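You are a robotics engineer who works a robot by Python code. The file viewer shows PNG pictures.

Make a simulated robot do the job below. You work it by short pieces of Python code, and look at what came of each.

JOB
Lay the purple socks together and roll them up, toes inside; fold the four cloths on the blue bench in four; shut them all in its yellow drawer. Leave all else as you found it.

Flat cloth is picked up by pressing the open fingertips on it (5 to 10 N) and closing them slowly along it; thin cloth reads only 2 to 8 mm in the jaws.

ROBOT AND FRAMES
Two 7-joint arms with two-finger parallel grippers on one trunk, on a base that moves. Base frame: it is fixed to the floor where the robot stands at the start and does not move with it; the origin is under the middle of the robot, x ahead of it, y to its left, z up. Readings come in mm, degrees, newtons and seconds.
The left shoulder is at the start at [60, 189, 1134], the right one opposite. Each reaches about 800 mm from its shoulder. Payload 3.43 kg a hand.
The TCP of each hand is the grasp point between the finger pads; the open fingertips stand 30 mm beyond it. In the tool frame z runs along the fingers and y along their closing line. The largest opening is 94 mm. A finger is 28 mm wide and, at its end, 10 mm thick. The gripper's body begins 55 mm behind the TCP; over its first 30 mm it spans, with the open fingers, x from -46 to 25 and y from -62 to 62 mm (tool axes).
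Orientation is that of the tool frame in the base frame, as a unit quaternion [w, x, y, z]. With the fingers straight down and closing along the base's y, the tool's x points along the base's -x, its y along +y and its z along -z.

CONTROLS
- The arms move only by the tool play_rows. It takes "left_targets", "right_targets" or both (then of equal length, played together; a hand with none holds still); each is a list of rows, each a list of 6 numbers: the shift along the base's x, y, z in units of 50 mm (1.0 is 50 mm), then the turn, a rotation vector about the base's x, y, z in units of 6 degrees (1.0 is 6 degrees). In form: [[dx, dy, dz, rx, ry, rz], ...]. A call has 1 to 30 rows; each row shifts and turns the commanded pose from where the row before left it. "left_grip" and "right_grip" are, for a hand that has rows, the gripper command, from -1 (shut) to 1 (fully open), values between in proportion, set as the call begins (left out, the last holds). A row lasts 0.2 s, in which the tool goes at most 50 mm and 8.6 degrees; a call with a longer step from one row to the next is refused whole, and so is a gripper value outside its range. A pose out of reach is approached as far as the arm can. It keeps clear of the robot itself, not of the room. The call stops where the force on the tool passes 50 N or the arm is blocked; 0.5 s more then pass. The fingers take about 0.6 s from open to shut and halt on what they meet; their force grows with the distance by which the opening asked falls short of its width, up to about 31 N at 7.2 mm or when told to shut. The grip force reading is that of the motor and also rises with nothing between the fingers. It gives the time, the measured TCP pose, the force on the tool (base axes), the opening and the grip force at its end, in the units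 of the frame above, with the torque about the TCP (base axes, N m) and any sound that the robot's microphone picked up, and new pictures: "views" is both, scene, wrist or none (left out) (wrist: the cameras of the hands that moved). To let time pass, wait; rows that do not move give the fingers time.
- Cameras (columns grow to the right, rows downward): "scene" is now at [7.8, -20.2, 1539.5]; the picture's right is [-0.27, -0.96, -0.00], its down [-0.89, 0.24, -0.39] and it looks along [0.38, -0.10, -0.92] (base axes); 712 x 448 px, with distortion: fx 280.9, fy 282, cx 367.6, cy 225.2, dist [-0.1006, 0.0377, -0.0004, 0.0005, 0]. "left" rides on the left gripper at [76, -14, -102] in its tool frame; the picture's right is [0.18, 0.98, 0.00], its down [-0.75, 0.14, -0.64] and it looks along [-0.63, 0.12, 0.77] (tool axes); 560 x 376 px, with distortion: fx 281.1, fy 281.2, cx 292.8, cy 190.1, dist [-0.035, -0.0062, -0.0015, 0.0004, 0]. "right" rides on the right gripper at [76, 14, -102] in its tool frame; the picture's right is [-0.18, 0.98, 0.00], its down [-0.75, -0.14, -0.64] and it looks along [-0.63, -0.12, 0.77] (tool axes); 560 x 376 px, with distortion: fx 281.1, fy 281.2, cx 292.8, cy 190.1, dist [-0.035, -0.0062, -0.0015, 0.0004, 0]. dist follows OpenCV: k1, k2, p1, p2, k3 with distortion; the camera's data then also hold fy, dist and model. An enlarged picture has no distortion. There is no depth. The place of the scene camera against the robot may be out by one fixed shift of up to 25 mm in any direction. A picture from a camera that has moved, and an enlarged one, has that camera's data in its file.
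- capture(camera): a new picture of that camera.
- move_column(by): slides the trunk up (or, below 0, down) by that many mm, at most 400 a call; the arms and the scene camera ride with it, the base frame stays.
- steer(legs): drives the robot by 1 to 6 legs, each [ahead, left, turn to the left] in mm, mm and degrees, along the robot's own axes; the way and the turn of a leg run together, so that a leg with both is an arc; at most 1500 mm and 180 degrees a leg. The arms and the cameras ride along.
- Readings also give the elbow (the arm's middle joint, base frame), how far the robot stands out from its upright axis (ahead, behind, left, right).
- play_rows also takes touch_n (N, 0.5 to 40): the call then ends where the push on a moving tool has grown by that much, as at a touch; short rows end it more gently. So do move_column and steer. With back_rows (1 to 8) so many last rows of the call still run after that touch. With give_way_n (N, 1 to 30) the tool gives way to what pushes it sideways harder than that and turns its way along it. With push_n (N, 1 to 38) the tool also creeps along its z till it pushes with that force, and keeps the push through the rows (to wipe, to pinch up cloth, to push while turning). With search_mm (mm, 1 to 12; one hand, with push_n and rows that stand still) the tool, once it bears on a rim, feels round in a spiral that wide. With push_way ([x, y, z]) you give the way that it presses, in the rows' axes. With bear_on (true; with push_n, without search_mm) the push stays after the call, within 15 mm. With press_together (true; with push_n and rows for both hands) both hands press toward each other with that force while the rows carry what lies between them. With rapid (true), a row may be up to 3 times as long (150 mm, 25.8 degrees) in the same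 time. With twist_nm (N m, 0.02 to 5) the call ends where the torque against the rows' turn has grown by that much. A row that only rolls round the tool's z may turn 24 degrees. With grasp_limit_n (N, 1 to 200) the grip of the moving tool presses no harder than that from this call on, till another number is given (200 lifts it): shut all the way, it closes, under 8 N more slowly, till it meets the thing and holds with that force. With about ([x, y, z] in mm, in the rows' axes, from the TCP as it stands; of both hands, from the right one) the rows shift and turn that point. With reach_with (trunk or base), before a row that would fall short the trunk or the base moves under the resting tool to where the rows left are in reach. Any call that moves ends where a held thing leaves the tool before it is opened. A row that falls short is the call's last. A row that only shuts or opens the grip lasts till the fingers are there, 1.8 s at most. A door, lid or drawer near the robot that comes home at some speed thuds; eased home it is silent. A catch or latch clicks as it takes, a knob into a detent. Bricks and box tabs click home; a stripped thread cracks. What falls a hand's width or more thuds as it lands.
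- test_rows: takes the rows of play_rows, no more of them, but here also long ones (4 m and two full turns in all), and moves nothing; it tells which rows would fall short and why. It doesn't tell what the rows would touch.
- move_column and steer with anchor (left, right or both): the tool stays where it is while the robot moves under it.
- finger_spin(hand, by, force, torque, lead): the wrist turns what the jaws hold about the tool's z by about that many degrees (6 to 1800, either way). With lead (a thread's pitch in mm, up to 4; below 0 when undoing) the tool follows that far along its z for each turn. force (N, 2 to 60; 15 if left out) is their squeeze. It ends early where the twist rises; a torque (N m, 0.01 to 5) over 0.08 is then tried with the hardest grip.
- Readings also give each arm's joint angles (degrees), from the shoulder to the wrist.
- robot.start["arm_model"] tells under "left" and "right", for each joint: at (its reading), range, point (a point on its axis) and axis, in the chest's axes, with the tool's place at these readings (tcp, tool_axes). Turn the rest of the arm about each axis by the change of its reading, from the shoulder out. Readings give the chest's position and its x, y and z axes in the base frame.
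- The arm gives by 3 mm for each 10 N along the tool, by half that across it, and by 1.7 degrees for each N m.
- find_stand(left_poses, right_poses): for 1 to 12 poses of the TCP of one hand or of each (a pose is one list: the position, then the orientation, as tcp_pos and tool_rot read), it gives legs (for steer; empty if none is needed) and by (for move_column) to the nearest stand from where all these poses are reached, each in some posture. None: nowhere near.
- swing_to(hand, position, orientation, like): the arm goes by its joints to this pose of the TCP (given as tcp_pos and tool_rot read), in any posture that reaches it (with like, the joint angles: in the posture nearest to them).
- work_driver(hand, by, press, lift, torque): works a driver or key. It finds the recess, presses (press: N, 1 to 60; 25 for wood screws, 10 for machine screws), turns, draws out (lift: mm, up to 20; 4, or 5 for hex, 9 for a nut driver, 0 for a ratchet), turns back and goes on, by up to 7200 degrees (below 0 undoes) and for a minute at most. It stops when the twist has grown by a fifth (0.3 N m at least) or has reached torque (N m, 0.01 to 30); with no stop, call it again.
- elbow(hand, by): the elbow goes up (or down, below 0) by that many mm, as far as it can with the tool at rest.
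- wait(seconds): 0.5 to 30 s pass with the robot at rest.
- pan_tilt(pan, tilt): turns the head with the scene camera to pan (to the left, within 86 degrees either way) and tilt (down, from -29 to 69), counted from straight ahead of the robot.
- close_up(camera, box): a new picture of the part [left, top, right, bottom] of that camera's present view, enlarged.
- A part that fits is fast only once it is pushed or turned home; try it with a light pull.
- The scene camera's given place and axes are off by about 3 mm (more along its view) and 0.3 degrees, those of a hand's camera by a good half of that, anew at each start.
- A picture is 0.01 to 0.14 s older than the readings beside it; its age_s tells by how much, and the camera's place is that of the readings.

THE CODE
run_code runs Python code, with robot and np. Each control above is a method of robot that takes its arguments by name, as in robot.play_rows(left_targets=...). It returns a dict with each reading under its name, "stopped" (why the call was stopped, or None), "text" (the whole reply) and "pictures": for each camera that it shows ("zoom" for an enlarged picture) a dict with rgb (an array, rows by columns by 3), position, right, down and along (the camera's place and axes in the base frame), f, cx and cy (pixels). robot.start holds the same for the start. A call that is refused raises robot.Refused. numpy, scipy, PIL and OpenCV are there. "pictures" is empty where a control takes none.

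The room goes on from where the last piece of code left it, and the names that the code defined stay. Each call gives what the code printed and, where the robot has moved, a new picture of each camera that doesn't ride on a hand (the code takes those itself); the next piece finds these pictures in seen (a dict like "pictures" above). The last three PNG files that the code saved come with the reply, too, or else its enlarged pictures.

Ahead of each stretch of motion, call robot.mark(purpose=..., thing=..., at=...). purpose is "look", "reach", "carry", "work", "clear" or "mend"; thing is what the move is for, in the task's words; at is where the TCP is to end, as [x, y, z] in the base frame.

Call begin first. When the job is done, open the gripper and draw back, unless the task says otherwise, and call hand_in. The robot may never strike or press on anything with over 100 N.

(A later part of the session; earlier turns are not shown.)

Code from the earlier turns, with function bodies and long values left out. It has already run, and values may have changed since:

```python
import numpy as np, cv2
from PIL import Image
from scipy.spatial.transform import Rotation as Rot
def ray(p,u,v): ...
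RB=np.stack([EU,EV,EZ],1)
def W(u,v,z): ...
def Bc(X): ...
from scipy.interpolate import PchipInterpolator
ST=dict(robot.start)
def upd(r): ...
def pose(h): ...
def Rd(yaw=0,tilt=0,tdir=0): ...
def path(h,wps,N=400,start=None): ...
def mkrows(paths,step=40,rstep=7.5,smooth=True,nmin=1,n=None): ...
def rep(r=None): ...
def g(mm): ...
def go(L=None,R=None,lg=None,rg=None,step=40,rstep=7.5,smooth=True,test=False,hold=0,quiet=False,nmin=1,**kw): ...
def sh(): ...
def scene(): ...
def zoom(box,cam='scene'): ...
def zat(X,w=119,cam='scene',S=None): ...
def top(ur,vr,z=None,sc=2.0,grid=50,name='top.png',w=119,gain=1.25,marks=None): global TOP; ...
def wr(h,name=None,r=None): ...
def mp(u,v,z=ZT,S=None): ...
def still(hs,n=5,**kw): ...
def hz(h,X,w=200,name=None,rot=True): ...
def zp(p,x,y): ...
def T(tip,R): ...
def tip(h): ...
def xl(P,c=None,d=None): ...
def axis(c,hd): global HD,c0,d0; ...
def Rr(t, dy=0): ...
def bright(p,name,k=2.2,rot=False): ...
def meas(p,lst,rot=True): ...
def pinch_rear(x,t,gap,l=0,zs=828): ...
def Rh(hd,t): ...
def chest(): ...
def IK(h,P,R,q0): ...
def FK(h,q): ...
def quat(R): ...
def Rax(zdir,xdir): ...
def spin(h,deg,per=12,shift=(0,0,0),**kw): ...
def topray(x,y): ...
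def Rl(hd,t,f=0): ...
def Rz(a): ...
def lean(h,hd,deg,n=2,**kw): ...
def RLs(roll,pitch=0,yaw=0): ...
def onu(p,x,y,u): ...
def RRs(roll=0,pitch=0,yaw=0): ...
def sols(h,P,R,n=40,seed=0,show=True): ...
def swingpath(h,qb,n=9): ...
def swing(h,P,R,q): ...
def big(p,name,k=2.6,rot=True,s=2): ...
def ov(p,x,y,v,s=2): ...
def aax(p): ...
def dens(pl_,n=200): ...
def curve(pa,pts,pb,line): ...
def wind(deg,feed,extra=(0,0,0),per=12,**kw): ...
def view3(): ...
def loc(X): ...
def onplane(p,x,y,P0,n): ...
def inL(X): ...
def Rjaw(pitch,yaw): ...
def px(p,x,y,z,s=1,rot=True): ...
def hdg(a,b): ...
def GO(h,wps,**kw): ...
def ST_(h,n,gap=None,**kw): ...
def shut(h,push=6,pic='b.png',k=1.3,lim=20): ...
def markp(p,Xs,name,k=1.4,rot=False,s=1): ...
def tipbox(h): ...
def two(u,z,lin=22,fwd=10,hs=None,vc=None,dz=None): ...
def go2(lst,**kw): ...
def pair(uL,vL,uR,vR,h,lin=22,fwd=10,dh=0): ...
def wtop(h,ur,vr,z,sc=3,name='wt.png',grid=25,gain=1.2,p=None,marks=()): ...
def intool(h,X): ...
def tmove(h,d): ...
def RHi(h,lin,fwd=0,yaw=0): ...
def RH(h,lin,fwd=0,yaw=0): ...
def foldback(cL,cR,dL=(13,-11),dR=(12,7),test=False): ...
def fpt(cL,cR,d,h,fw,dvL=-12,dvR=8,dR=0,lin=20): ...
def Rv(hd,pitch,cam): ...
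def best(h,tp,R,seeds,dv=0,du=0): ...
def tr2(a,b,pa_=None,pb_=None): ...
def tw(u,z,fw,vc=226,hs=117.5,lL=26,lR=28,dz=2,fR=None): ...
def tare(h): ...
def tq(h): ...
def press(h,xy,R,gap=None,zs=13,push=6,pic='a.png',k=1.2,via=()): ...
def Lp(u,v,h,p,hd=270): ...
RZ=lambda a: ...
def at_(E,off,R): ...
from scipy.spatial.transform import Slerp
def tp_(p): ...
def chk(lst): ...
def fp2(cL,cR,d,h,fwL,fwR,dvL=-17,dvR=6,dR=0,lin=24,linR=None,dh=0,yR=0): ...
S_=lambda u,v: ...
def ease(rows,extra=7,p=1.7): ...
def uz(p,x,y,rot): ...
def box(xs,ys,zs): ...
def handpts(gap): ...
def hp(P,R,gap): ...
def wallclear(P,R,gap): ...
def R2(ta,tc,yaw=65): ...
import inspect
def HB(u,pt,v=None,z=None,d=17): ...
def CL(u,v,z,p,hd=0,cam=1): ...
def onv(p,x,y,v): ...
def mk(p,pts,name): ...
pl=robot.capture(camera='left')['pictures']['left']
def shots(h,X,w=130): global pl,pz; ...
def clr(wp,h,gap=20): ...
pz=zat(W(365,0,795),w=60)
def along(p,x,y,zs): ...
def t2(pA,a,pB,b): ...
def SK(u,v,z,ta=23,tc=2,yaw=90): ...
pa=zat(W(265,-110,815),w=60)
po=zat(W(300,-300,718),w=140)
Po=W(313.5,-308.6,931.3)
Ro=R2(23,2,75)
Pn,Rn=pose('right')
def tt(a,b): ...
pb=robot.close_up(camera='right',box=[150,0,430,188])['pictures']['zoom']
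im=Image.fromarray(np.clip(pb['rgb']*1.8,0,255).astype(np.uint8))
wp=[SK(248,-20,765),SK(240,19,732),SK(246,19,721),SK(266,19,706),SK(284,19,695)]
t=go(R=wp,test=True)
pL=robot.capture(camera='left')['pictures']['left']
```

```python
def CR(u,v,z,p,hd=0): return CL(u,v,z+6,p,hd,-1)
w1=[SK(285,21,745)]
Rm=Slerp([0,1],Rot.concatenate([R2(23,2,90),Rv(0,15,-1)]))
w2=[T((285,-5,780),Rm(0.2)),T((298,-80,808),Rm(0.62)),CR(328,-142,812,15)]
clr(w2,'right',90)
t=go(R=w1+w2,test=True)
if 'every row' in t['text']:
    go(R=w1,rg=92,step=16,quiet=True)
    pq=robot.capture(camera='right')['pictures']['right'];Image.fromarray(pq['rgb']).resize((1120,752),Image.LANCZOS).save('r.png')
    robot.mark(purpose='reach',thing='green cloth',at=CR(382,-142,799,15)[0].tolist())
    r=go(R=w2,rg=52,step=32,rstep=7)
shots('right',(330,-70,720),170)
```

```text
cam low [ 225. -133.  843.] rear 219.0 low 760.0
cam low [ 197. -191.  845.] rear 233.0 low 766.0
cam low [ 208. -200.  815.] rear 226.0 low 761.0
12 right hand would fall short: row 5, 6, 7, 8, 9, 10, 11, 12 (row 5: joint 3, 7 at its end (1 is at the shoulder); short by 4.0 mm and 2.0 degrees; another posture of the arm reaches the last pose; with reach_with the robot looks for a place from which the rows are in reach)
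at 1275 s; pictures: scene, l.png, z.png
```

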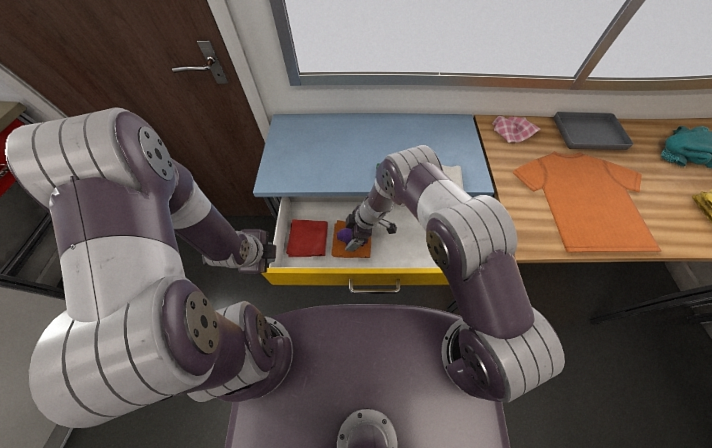

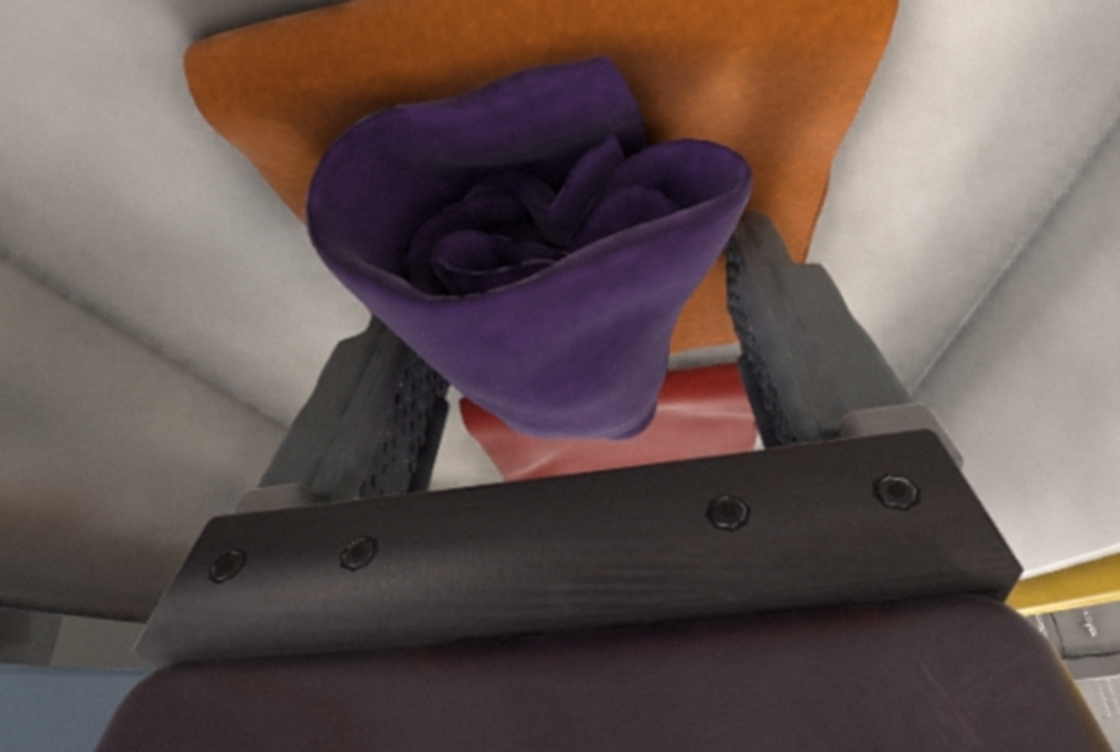

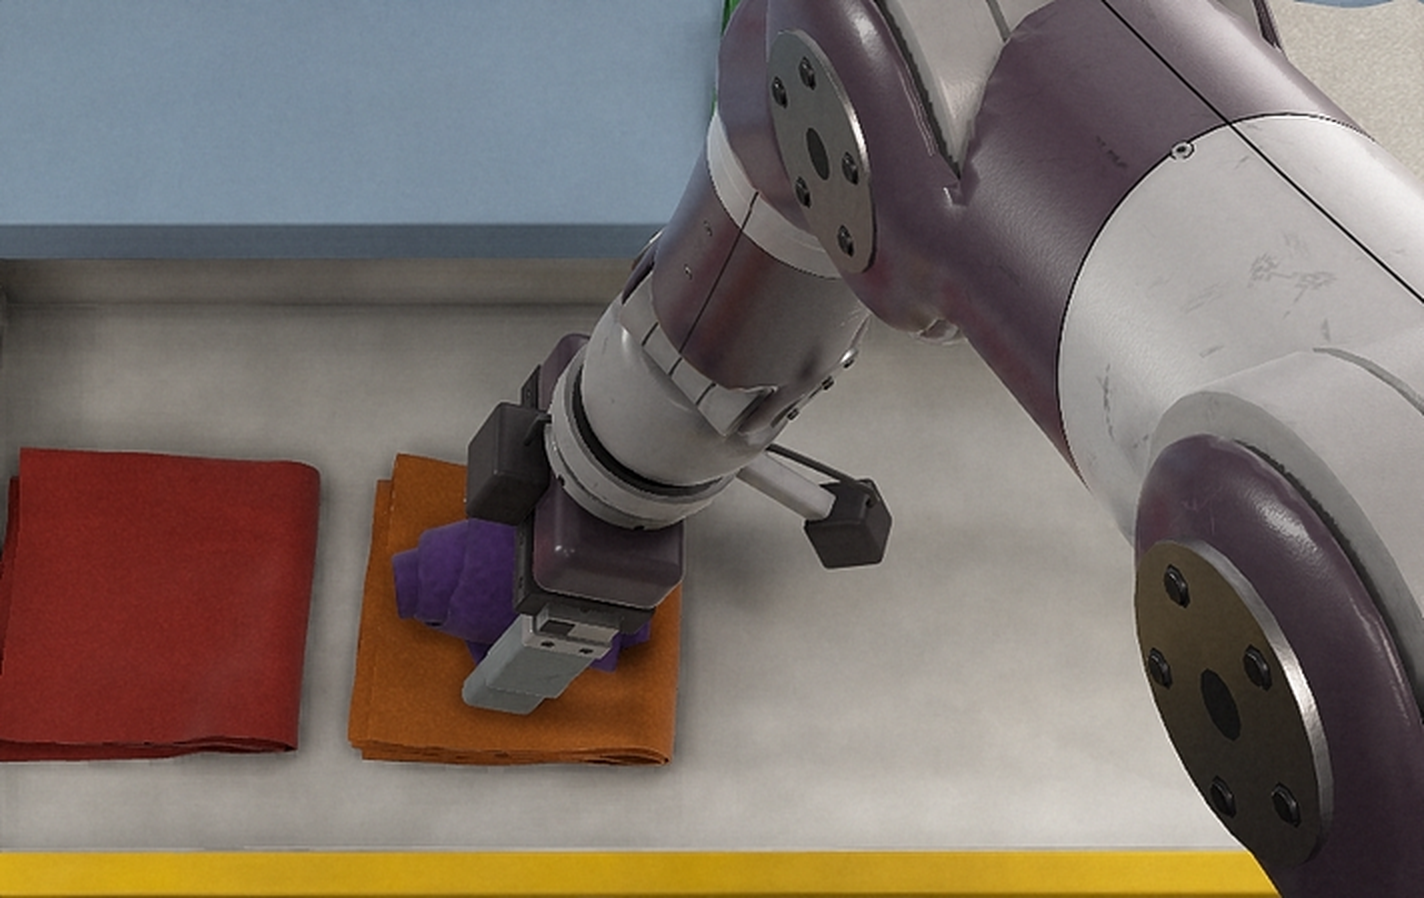

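```python
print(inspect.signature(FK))
q0=np.array(ST['right_joint angles'],float)
qa,e=IK('right',*w1[0],q0);print(qa.round(),e)
qb,e=IK('right',*CR(328,-142,812,15),np.array([-15,42,70,65,15,-80,-90.]));print(qb.round(),e)
for s in np.linspace(0,1,9):
    P,R_=FK('right',qa+(qb-qa)*s)[:2]
    R_=R_ if isinstance(R_,Rot) else Rot.from_matrix(R_)
    print(s,Bc(P+R_.as_matrix()[:,2]*30).round(),(RB.T@R_.as_matrix())[:,2].round(2),(RB.T@R_.as_matrix())[:,0].round(2))
```

```text
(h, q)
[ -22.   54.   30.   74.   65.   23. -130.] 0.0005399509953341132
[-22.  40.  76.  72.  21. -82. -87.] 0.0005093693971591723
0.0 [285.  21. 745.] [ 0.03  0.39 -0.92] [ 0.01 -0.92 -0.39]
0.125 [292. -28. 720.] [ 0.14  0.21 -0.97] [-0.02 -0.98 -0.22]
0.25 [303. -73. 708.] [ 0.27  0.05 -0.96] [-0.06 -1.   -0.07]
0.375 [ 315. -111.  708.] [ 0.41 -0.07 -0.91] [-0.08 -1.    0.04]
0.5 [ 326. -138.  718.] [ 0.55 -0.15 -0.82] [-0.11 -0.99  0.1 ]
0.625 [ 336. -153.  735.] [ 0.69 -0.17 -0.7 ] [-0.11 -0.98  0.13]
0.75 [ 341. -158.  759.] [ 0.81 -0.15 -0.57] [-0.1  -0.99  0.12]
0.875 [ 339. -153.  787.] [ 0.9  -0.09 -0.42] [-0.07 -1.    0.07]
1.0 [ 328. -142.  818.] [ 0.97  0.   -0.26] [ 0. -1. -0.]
at 1275 s; pictures: none, as the robot has not moved
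```

```python
from scipy.optimize import least_squares
def FKt(h,q):
    P,R_=FK(h,q)[:2];R_=R_ if isinstance(R_,Rot) else Rot.from_matrix(R_);return P,R_
pos=PchipInterpolator([0,.3,.65,1],np.array([[285,21,745],[285,-45,772],[300,-115,800],[328,-142,818.]]))
w2=[];qs=qa.copy()
for s in np.linspace(0,1,11)[1:]:
    qq=qa+(qb-qa)*s
    def f(x):
        q=qq.copy();q[[0,1,3]]=x;P,R_=FKt('right',q);return Bc(P+R_.as_matrix()[:,2]*30)-pos(s)
    x=least_squares(f,qq[[0,1,3]]).x;qq[[0,1,3]]=x
    w2.append(FKt('right',qq));H=hp(*w2[-1],70)
    print(qq.round().astype(int),(RB.T@w2[-1][1].as_matrix())[:,2].round(2),H[H[:,2]<815][:,0].max().round(),H[:,2].min().round())
w2[-1]=CR(328,-142,812,15)
t=go(R=w1+w2,test=True,step=32,rstep=7)
```

```text
[ -24   48   35   78   61   12 -125] [ 0.13  0.26 -0.96] 336.0 745.0
[ -26   42   39   82   56    2 -121] [ 0.24  0.14 -0.96] 333.0 751.0
[ -28   37   44   85   52   -9 -117] [ 0.35  0.05 -0.94] 329.0 756.0
[ -30   34   48   87   48  -19 -113] [ 0.46 -0.02 -0.89] 327.0 759.0
[ -30   31   53   89   43  -30 -108] [ 0.57 -0.07 -0.82] 328.0 762.0
[ -29   30   58   89   39  -40 -104] [ 0.67 -0.09 -0.74] 264.0 765.0
[ -28   30   62   88   34  -51 -100] [ 0.76 -0.09 -0.64] 274.0 767.0
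[-27  32  67  86  30 -61 -96] [ 0.84 -0.07 -0.54] 286.0 770.0
[-24  35  71  81  26 -71 -91] [ 0.91 -0.04 -0.41] 300.0 772.0
[-22  40  76  72  21 -82 -87] [ 0.97 -0.   -0.26] 316.0 771.0
14 every row is in reach
at 1275 s; pictures: scene
```

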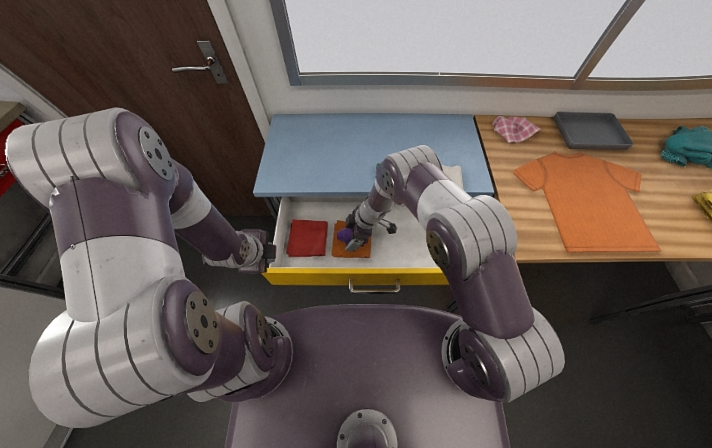

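```python
go(R=w1,rg=90,step=16,quiet=True)
pq=robot.capture(camera='right')['pictures']['right'];Image.fromarray(pq['rgb']).resize((1120,752),Image.LANCZOS).save('r.png')
t=go(R=w2,test=True,step=32,rstep=7)
if 'every row' in t['text']:
    robot.mark(purpose='reach',thing='green cloth',at=CR(382,-142,799,15)[0].tolist())
    r=go(R=w2,rg=52,step=32,rstep=7)
shots('right',(330,-50,720),170)
```

```text
13 every row is in reach
left: uvz [140.4 215.7 877.5] z[ 0.37 -0.   -0.93] y[0.93 0.   0.37] F [-0.2  0.  -0.4] gap 22.2 gf 0.0 q [21, -2, 60, 120, -22, -21, -88]
right: uvz [ 300.1 -142.3  825.7] z[ 0.97  0.01 -0.26] y[-0.26 -0.   -0.97] F [ 0.1  1.1 -2.7] gap 53.8 gf 0.1 q [-22, 35, 83, 66, 21, -79, -89]
t 1279.3 stopped None
["right joints allow a turn about the tool's z of: [260.0, -80.0]"]
at 1279 s; pictures: scene, r.png, l.png, z.png
```

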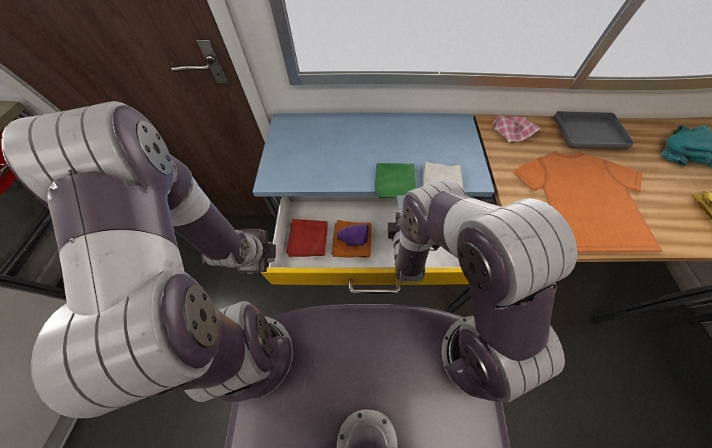

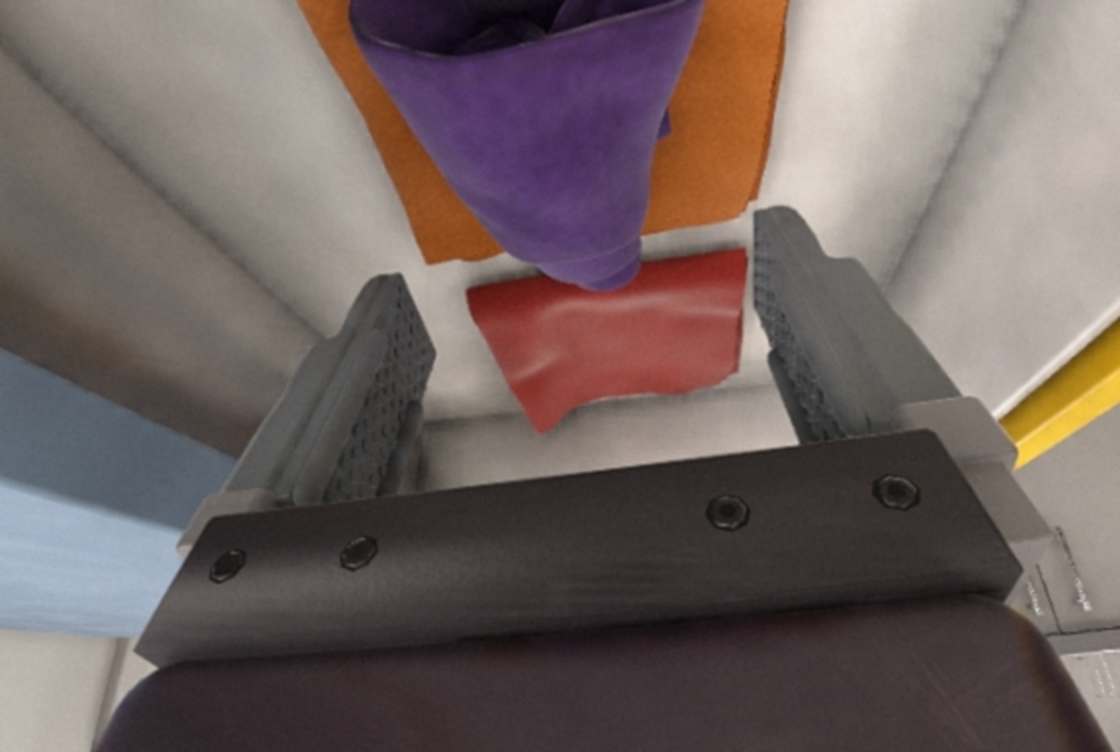

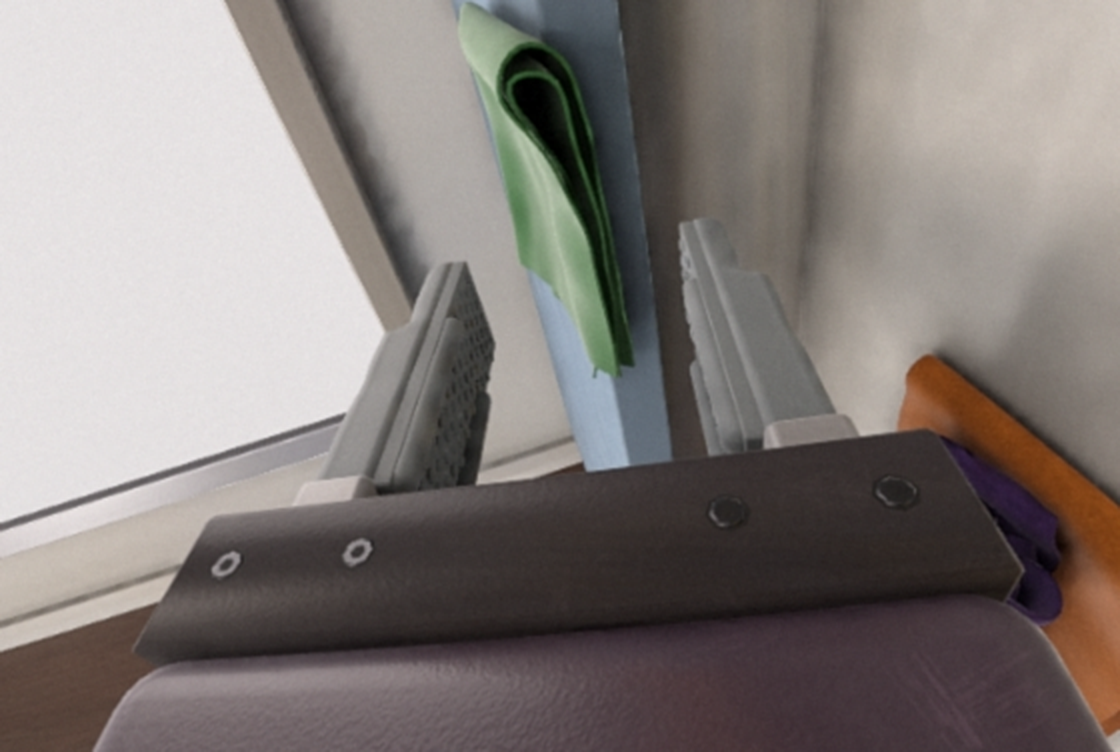

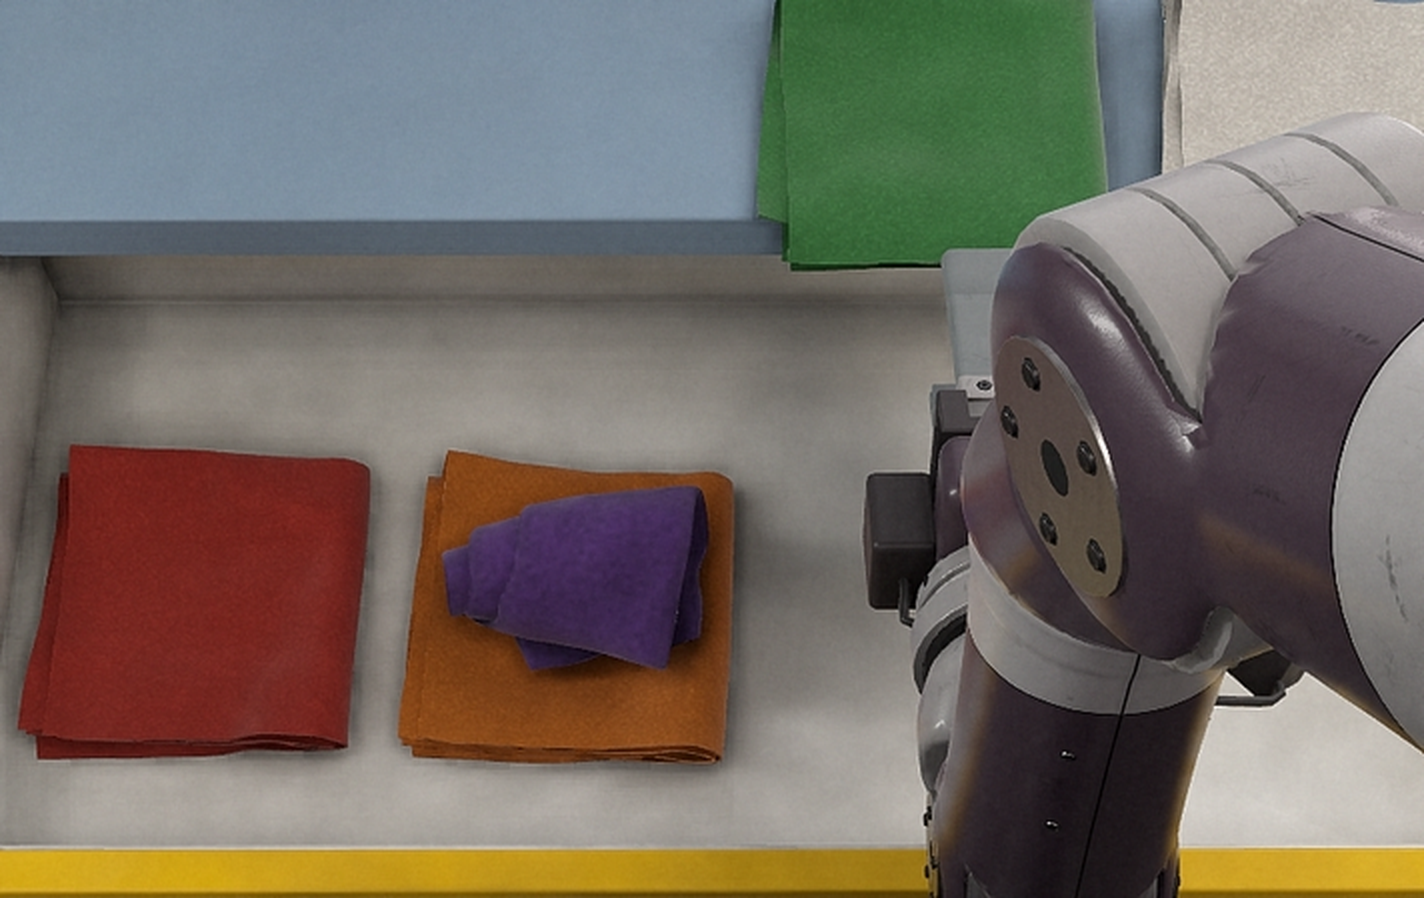

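```python
print('bench top edge',onu(pl,622/2,430/2,385.5),onu(pl,527/2,5/2,385.5),'low',onu(pl,650/2,260/2,385.5),onu(pl,620/2,40/2,385.5))
print('green low edge',[onv(pl,609/2,215/2,v).tolist() for v in (-150,-142,-134)],[onv(pl,622/2,290/2,v).tolist() for v in (-120,-110,-100)])
print('left corner',t2(pl,(633,366),pz,(791,269)),'top layer corner',t2(pl,(612,374),pz,(789,262)))
p2=robot.close_up(camera='right',box=[200,0,380,200])['pictures']['zoom'];im=Image.fromarray(np.clip(p2['rgb']*1.3,0,255).astype(np.uint8));im.resize((im.size[0]*2,im.size[1]*2),Image.LANCZOS).save('l.png')
print(tip('right'))
```

```text
bench top edge [386. -26. 805.] [ 386. -202.  809.] low [ 386. -110.  781.] [ 386. -187.  783.]
green low edge [[348.3, -150.0, 803.6], [365.9, -142.0, 799.4], [383.5, -134.0, 795.2]] [[355.3, -120.0, 801.6], [371.3, -110.0, 797.8], [387.3, -100.0, 794.0]]
left corner (array([361.7, -80.1, 799.5]), array([1.6, 1.6])) top layer corner (array([359.9, -79.7, 807.9]), array([2.6, 2.6]))
[ 329.03382148 -142.0825761   817.85937039]
at 1279 s; pictures: l.png
```

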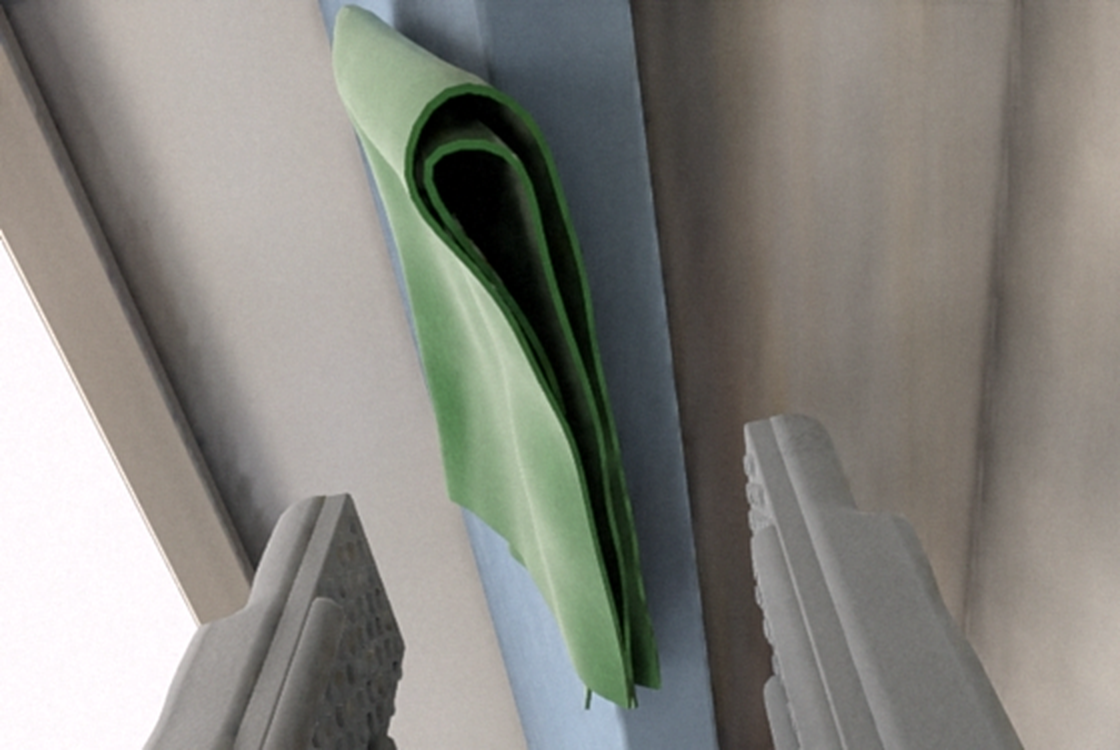

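```python
r=go(R=[CR(382,-143,801,14)],step=16,quiet=True)
print(tip('right'),Bc(ST['right_contact_force']))
r=ST_('right',5,gap=0,grasp_limit_n=22)
shots('right',(380,-140,790),110)
p2=robot.close_up(camera='right',box=[210,30,370,190])['pictures']['zoom'];im=Image.fromarray(np.clip(p2['rgb']*1.4,0,255).astype(np.uint8));im.resize((im.size[0]*2,im.size[1]*2),Image.LANCZOS).save('l.png')
```

```text
[ 381.21858801 -142.57415799  806.522476  ] [-0.44701925  0.90009655 -2.4       ]
left: uvz [140.  215.6 877.7] z[ 0.37 -0.   -0.93] y[0.93 0.   0.37] F [-0.3  0.3 -0.2] gap 22.2 gf 0.1 q [21, 0, 59, 121, -21, -22, -90]
right: uvz [ 352.8 -142.4  815.5] z[ 0.97 -0.   -0.24] y[-0.24 -0.   -0.97] F [-0.4  0.6  0. ] gap 4.6 gf 19.3 q [-18, 44, 76, 57, 18, -73, -91]
t 1283.0 stopped None
["right joints allow a turn about the tool's z of: [260.0, -80.0]"]
at 1283 s; pictures: scene, z.png, l.png
```

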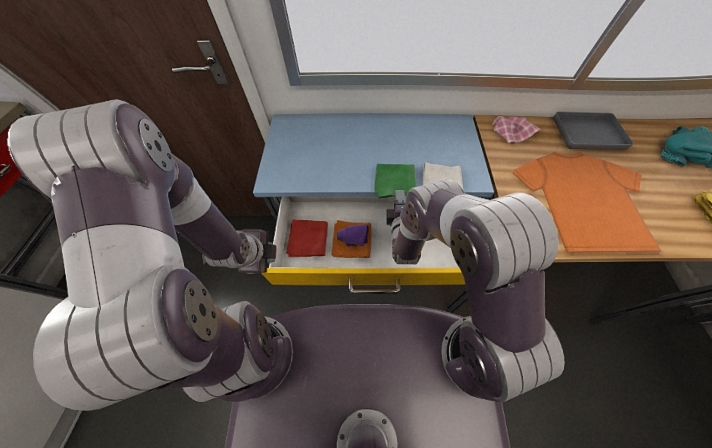

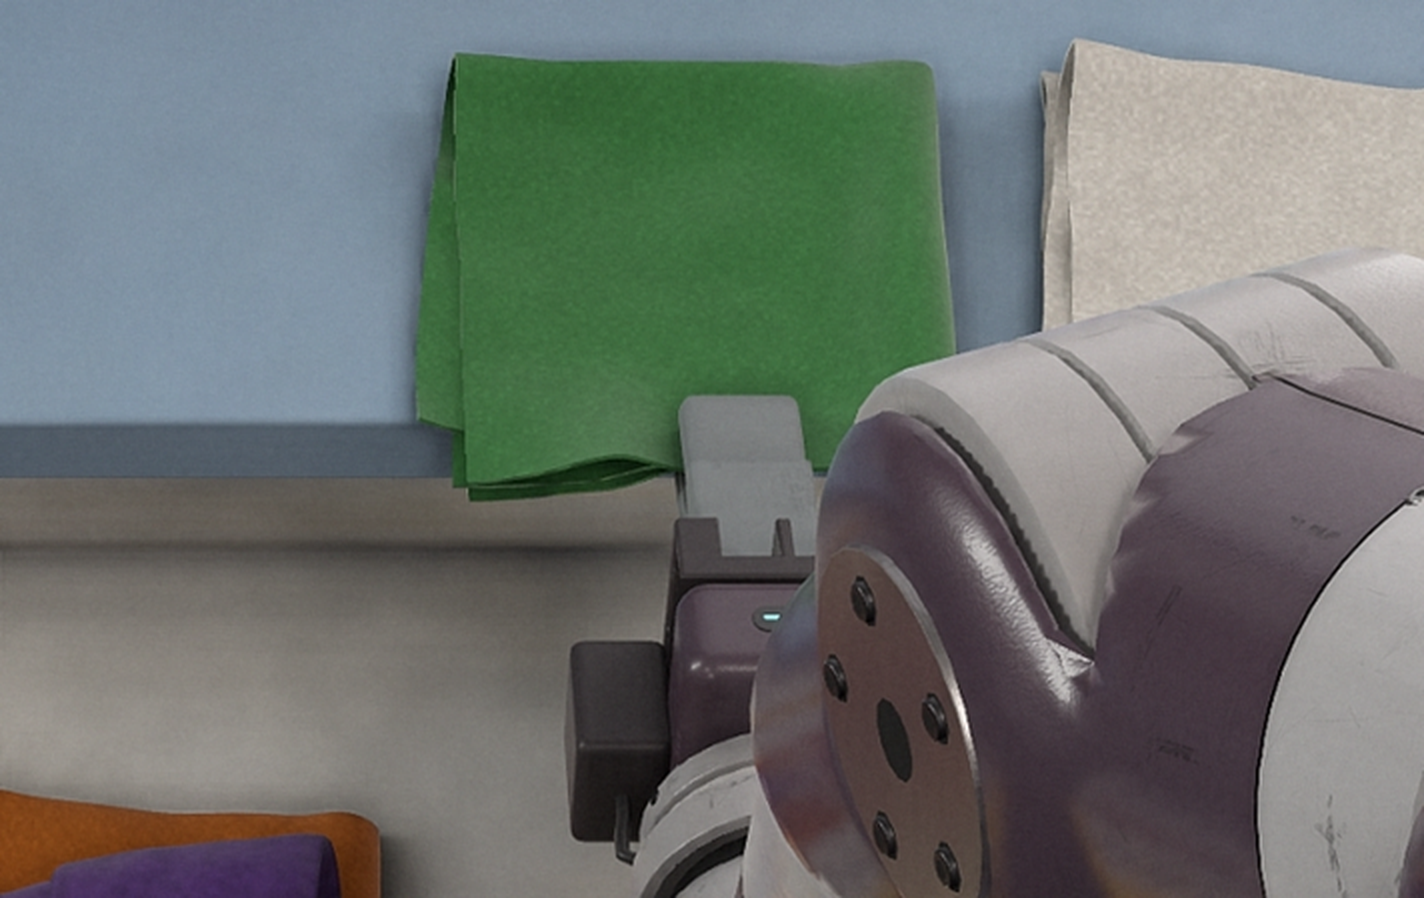

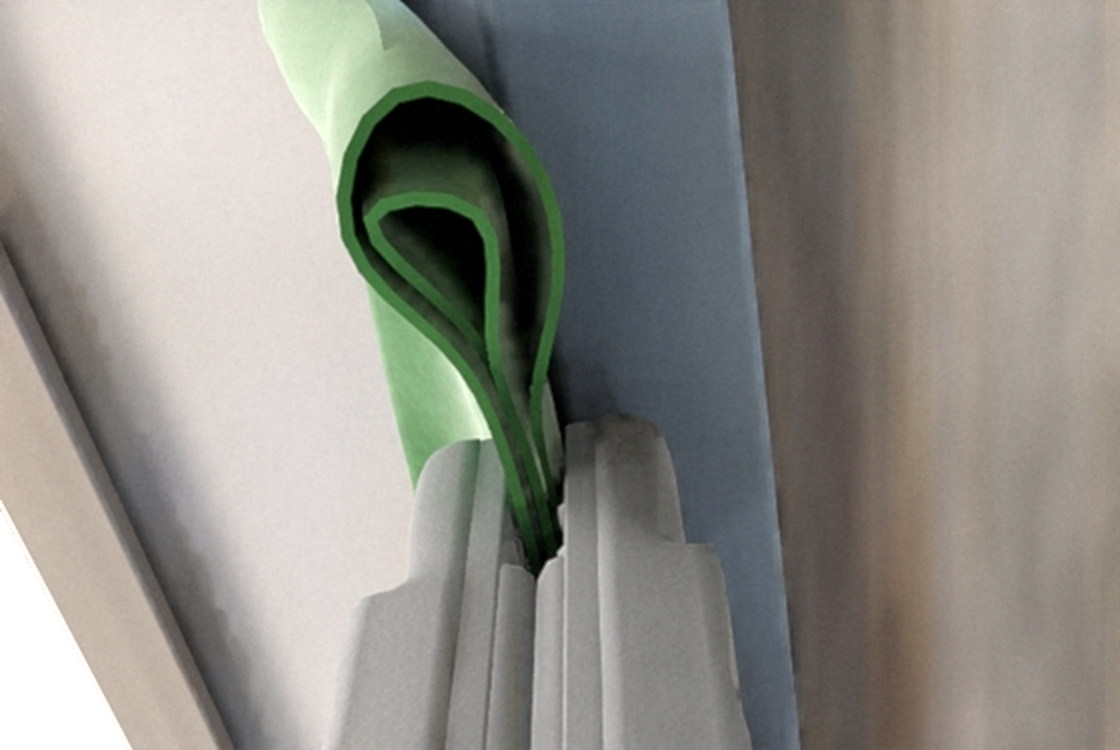

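```python
robot.mark(purpose='carry',thing='green cloth',at=CR(250,-143,693,66)[0].tolist())
wp=[CR(368,-143,817,18),CR(338,-143,850,26),CR(310,-143,868,35)]
t=go(R=wp,test=True)
if 'every row' in t['text']: r=go(R=wp,step=14)
shots('right',(350,-140,810),130)
```

```text
3 every row is in reach
left: uvz [140.2 215.6 877.7] z[ 0.37 -0.   -0.93] y[0.93 0.   0.37] F [-0.5  0.4 -0.3] gap 22.2 gf 0.0 q [21, 0, 59, 121, -21, -22, -90]
right: uvz [ 284.7 -143.   889.7] z[ 0.82  0.   -0.58] y[-0.58  0.   -0.82] F [ 0.2  0.6 -2.1] gap 4.6 gf 18.3 q [-20, 8, 74, 92, 21, -50, -92]
t 1285.2 stopped None
["right joints allow a turn about the tool's z of: [270.0, -80.0]"]
at 1287 s; pictures: scene, l.png, z.png
```

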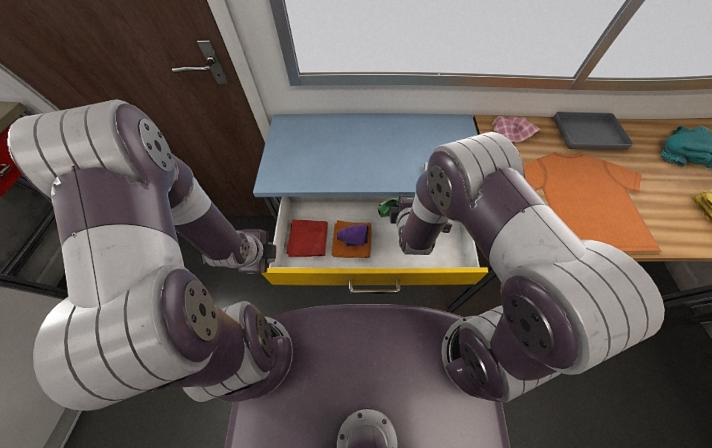

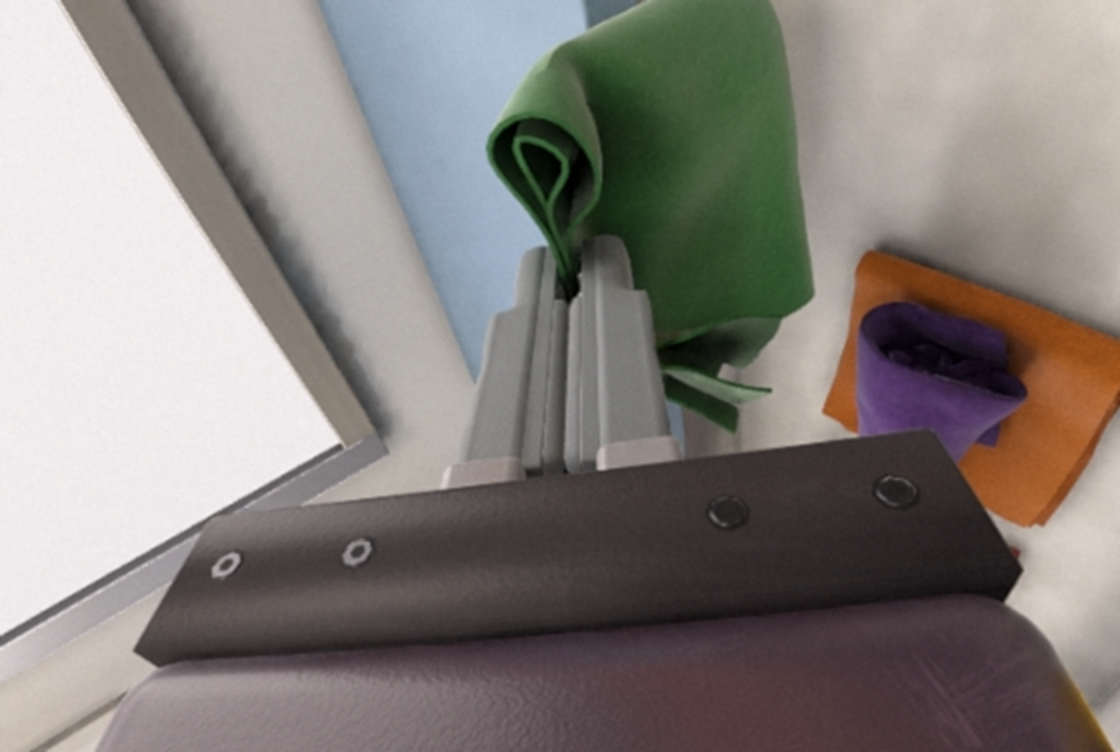

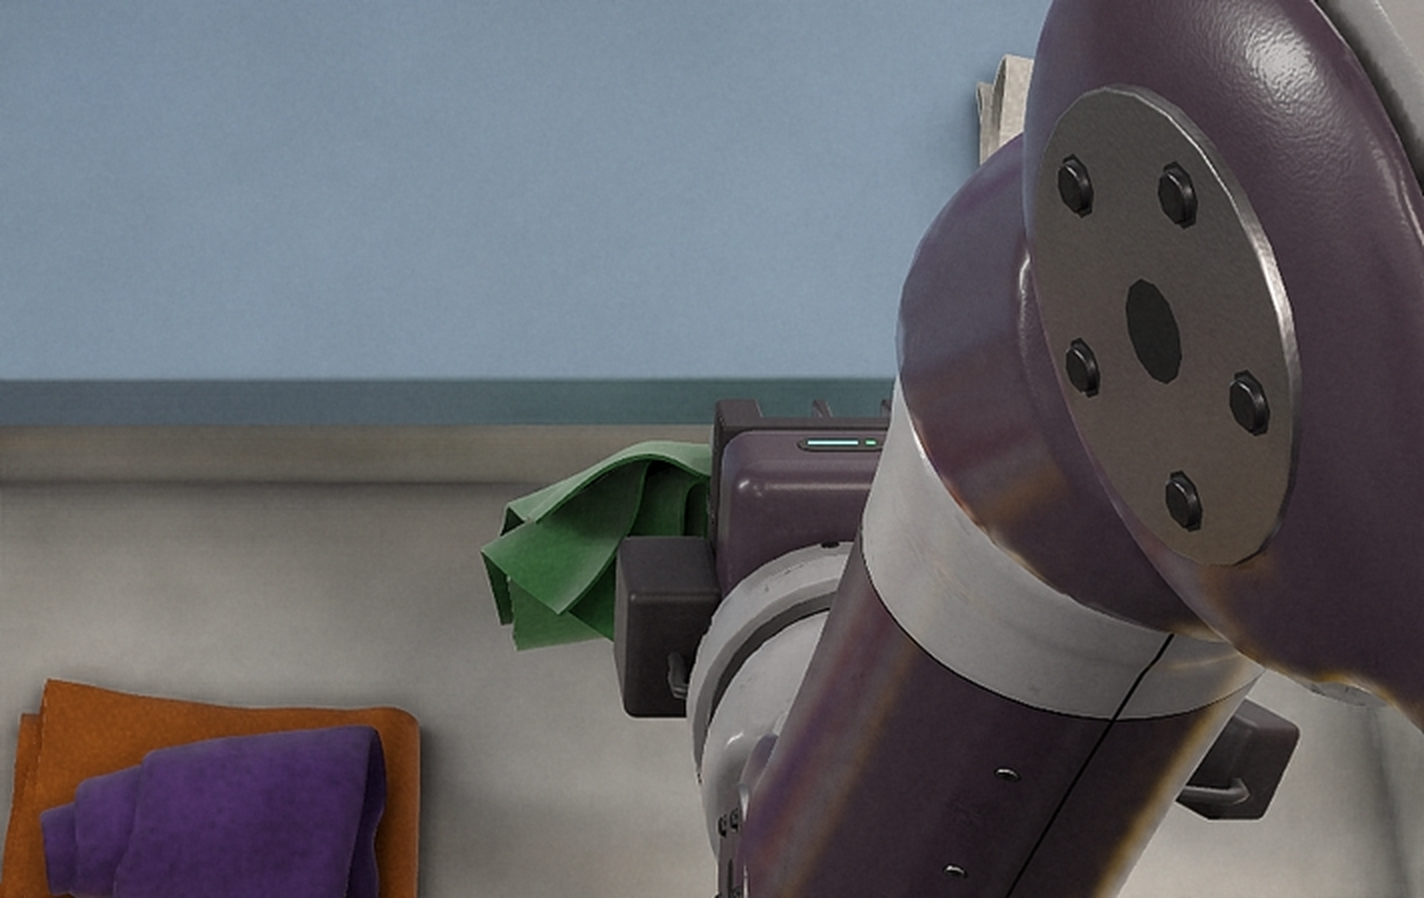

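```python
tl=tip('right');print(tl)
print(t2(pl,(812,298),pz,(517,648)))
print(along(pl,775,10,(790,775,760)),along(pl,797,150,(790,775,760)))
print('near-left corners',t2(pl,(770,391),pz,(560,613)),t2(pl,(737,430),pz,(523,521)))
```

```text
[ 309.26642698 -142.85726824  872.44836208]
(array([309.3, -85.7, 771.2]), array([1.2, 1.2]))
[([316, -189, 790], 94), ([329, -186, 775], 108), ([341, -183, 760], 123)] [([307, -151, 790], 82), ([318, -144, 775], 97), ([330, -137, 760], 114)]
near-left corners (array([281. , -93.8, 831.5]), array([0.7, 0.7])) (array([291.5, -82.3, 846.4]), array([8.5, 8.5]))
at 1287 s; pictures: none, as the robot has not moved
```

```python
wp=[CR(332,-143,826,40,-4),CR(354,-143,790,44,-8),CR(355,-143,776,45,-8),CR(337,-143,763,47,-7),CR(310,-143,742,51,-5),CR(284,-143,720,56,-3),CR(263,-143,703,62,0),CR(251,-143,694,66,0)]
clr(wp[-2:],'right')
for p in wp[:4]:
    H=hp(p[0],p[1],9);m=H[:,2]<815;print(H[m][:,0].max().round() if m.any() else None)
t=go(R=wp,test=True,step=12,rstep=4)
if 'every row' in t['text']: r=go(R=wp,step=12,rstep=4)
shots('right',(300,-140,690),150)
```

```text
cam low [ 179. -201.  795.] rear 170.0 low 700.0
cam low [ 173. -201.  791.] rear 163.0 low 692.0
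None
366.0
367.0
349.0
19 every row is in reach
left: uvz [140.2 215.6 877.6] z[ 0.37 -0.   -0.93] y[0.93 0.   0.37] F [-0.3  0.4 -0.2] gap 22.2 gf 0.0 q [21, 0, 59, 121, -21, -22, -90]
right: uvz [ 239.3 -142.7  727.2] z[ 0.4  -0.01 -0.91] y[-0.91  0.   -0.4 ] F [ 0.4  1.  -0.1] gap 4.6 gf 18.8 q [-18, 37, 67, 75, 20, -23, -92]
t 1291.6 stopped None
["right joints allow a turn about the tool's z of: [280.0, -80.0]"]
at 1292 s; pictures: scene, l.png, z.png
```

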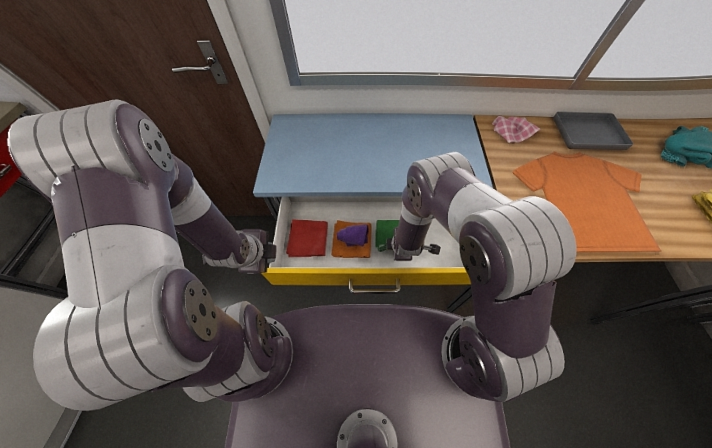

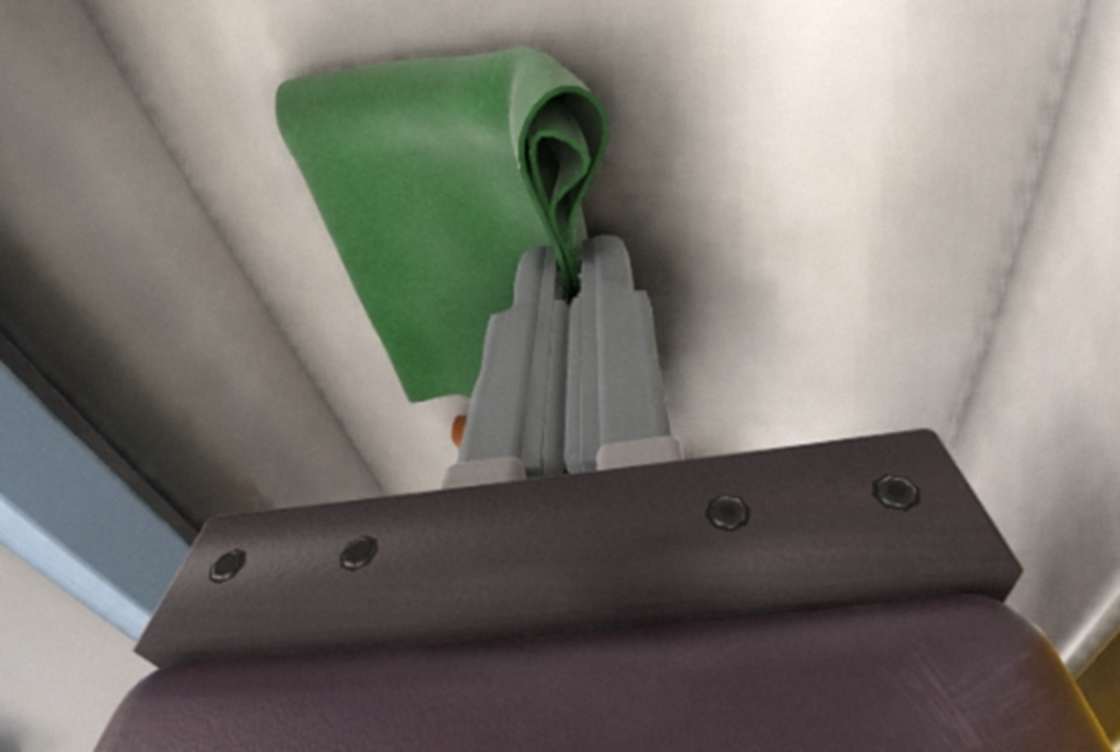

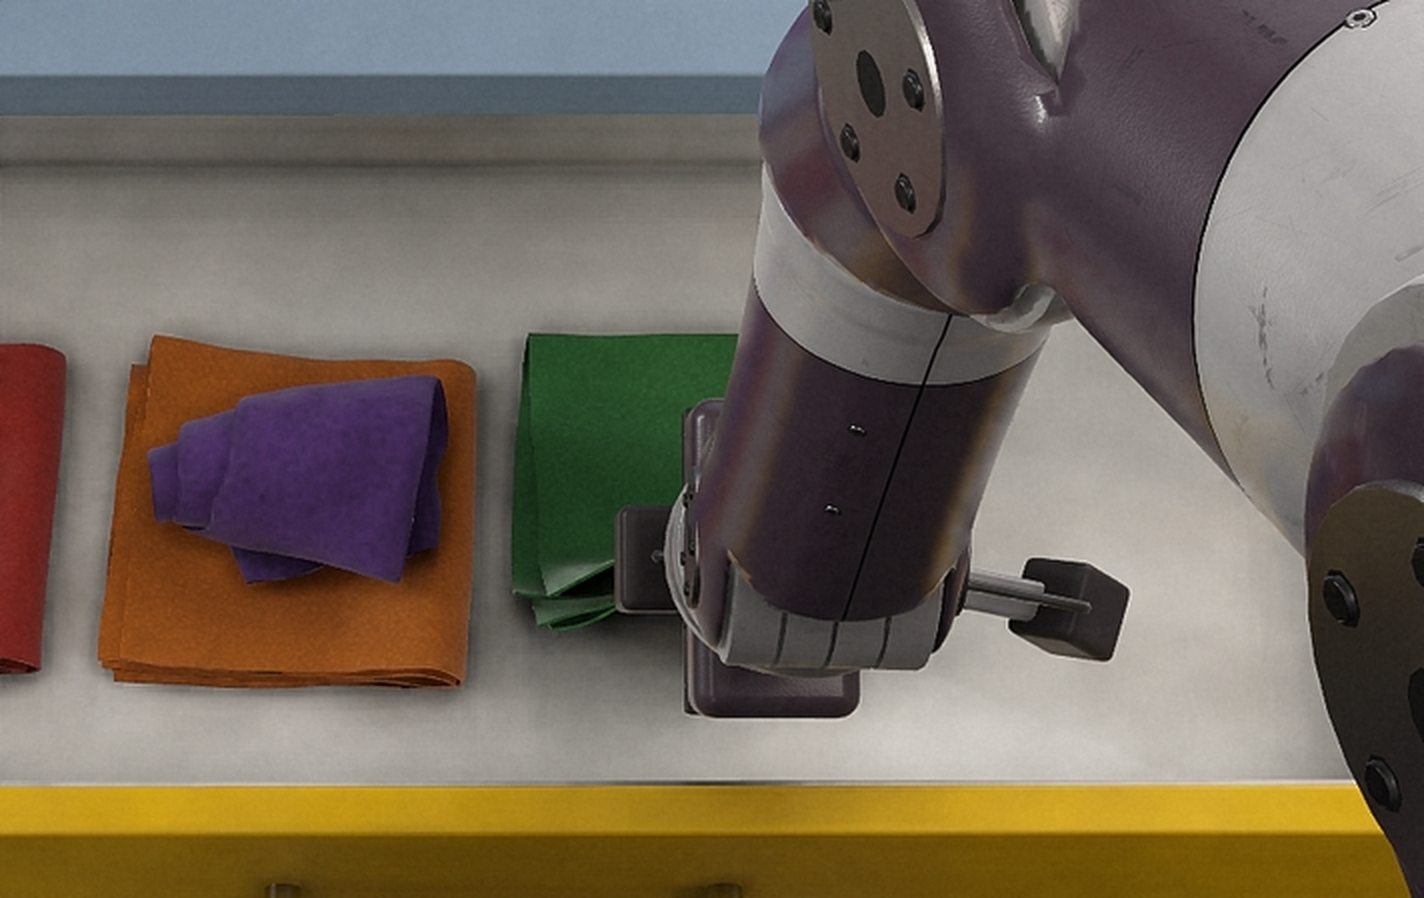

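```python
wp=[CR(245,-143,721,68),CR(252,-165,768,58),CR(288,-238,803,34,-2),CR(327,-290,811,14,-4)]
clr(wp,'right',50)
t=go(R=wp,test=True)
if 'every row' in t['text']:
    robot.mark(purpose='clear',thing='green cloth',at=wp[0][0].tolist())
    ST_('right',2,gap=22,quiet=True)
    go(R=wp[:1],step=14,quiet=True)
    robot.mark(purpose='reach',thing='white cloth',at=CR(382,-293,801,14,-4)[0].tolist())
    r=go(R=wp[1:],rg=54,step=35,rstep=7)
shots('right',(330,-230,740),170)
```

```text
cam low [ 170. -201.  821.] rear 180.0 low 714.0
cam low [ 162. -223.  854.] rear 198.0 low 755.0
cam low [ 172. -292.  845.] rear 268.0 low 780.0
cam low [ 203. -340.  812.] rear 296.0 low 779.0
8 every row is in reach
left: uvz [140.3 215.5 877.5] z[ 0.37 -0.   -0.93] y[0.93 0.   0.37] F [-0.6  0.3 -0.2] gap 22.2 gf 0.1 q [21, 1, 58, 122, -21, -22, -90]
right: uvz [ 298.8 -288.1  824. ] z[ 0.97 -0.06 -0.24] y[-0.24  0.02 -0.97] F [-0.2  1.1 -2.6] gap 53.6 gf 0.1 q [12, 37, 82, 69, -8, -84, -91]
t 1295.7 stopped None
["right joints allow a turn about the tool's z of: [260.0, -80.0]"]
at 1296 s; pictures: scene, l.png, z.png
```

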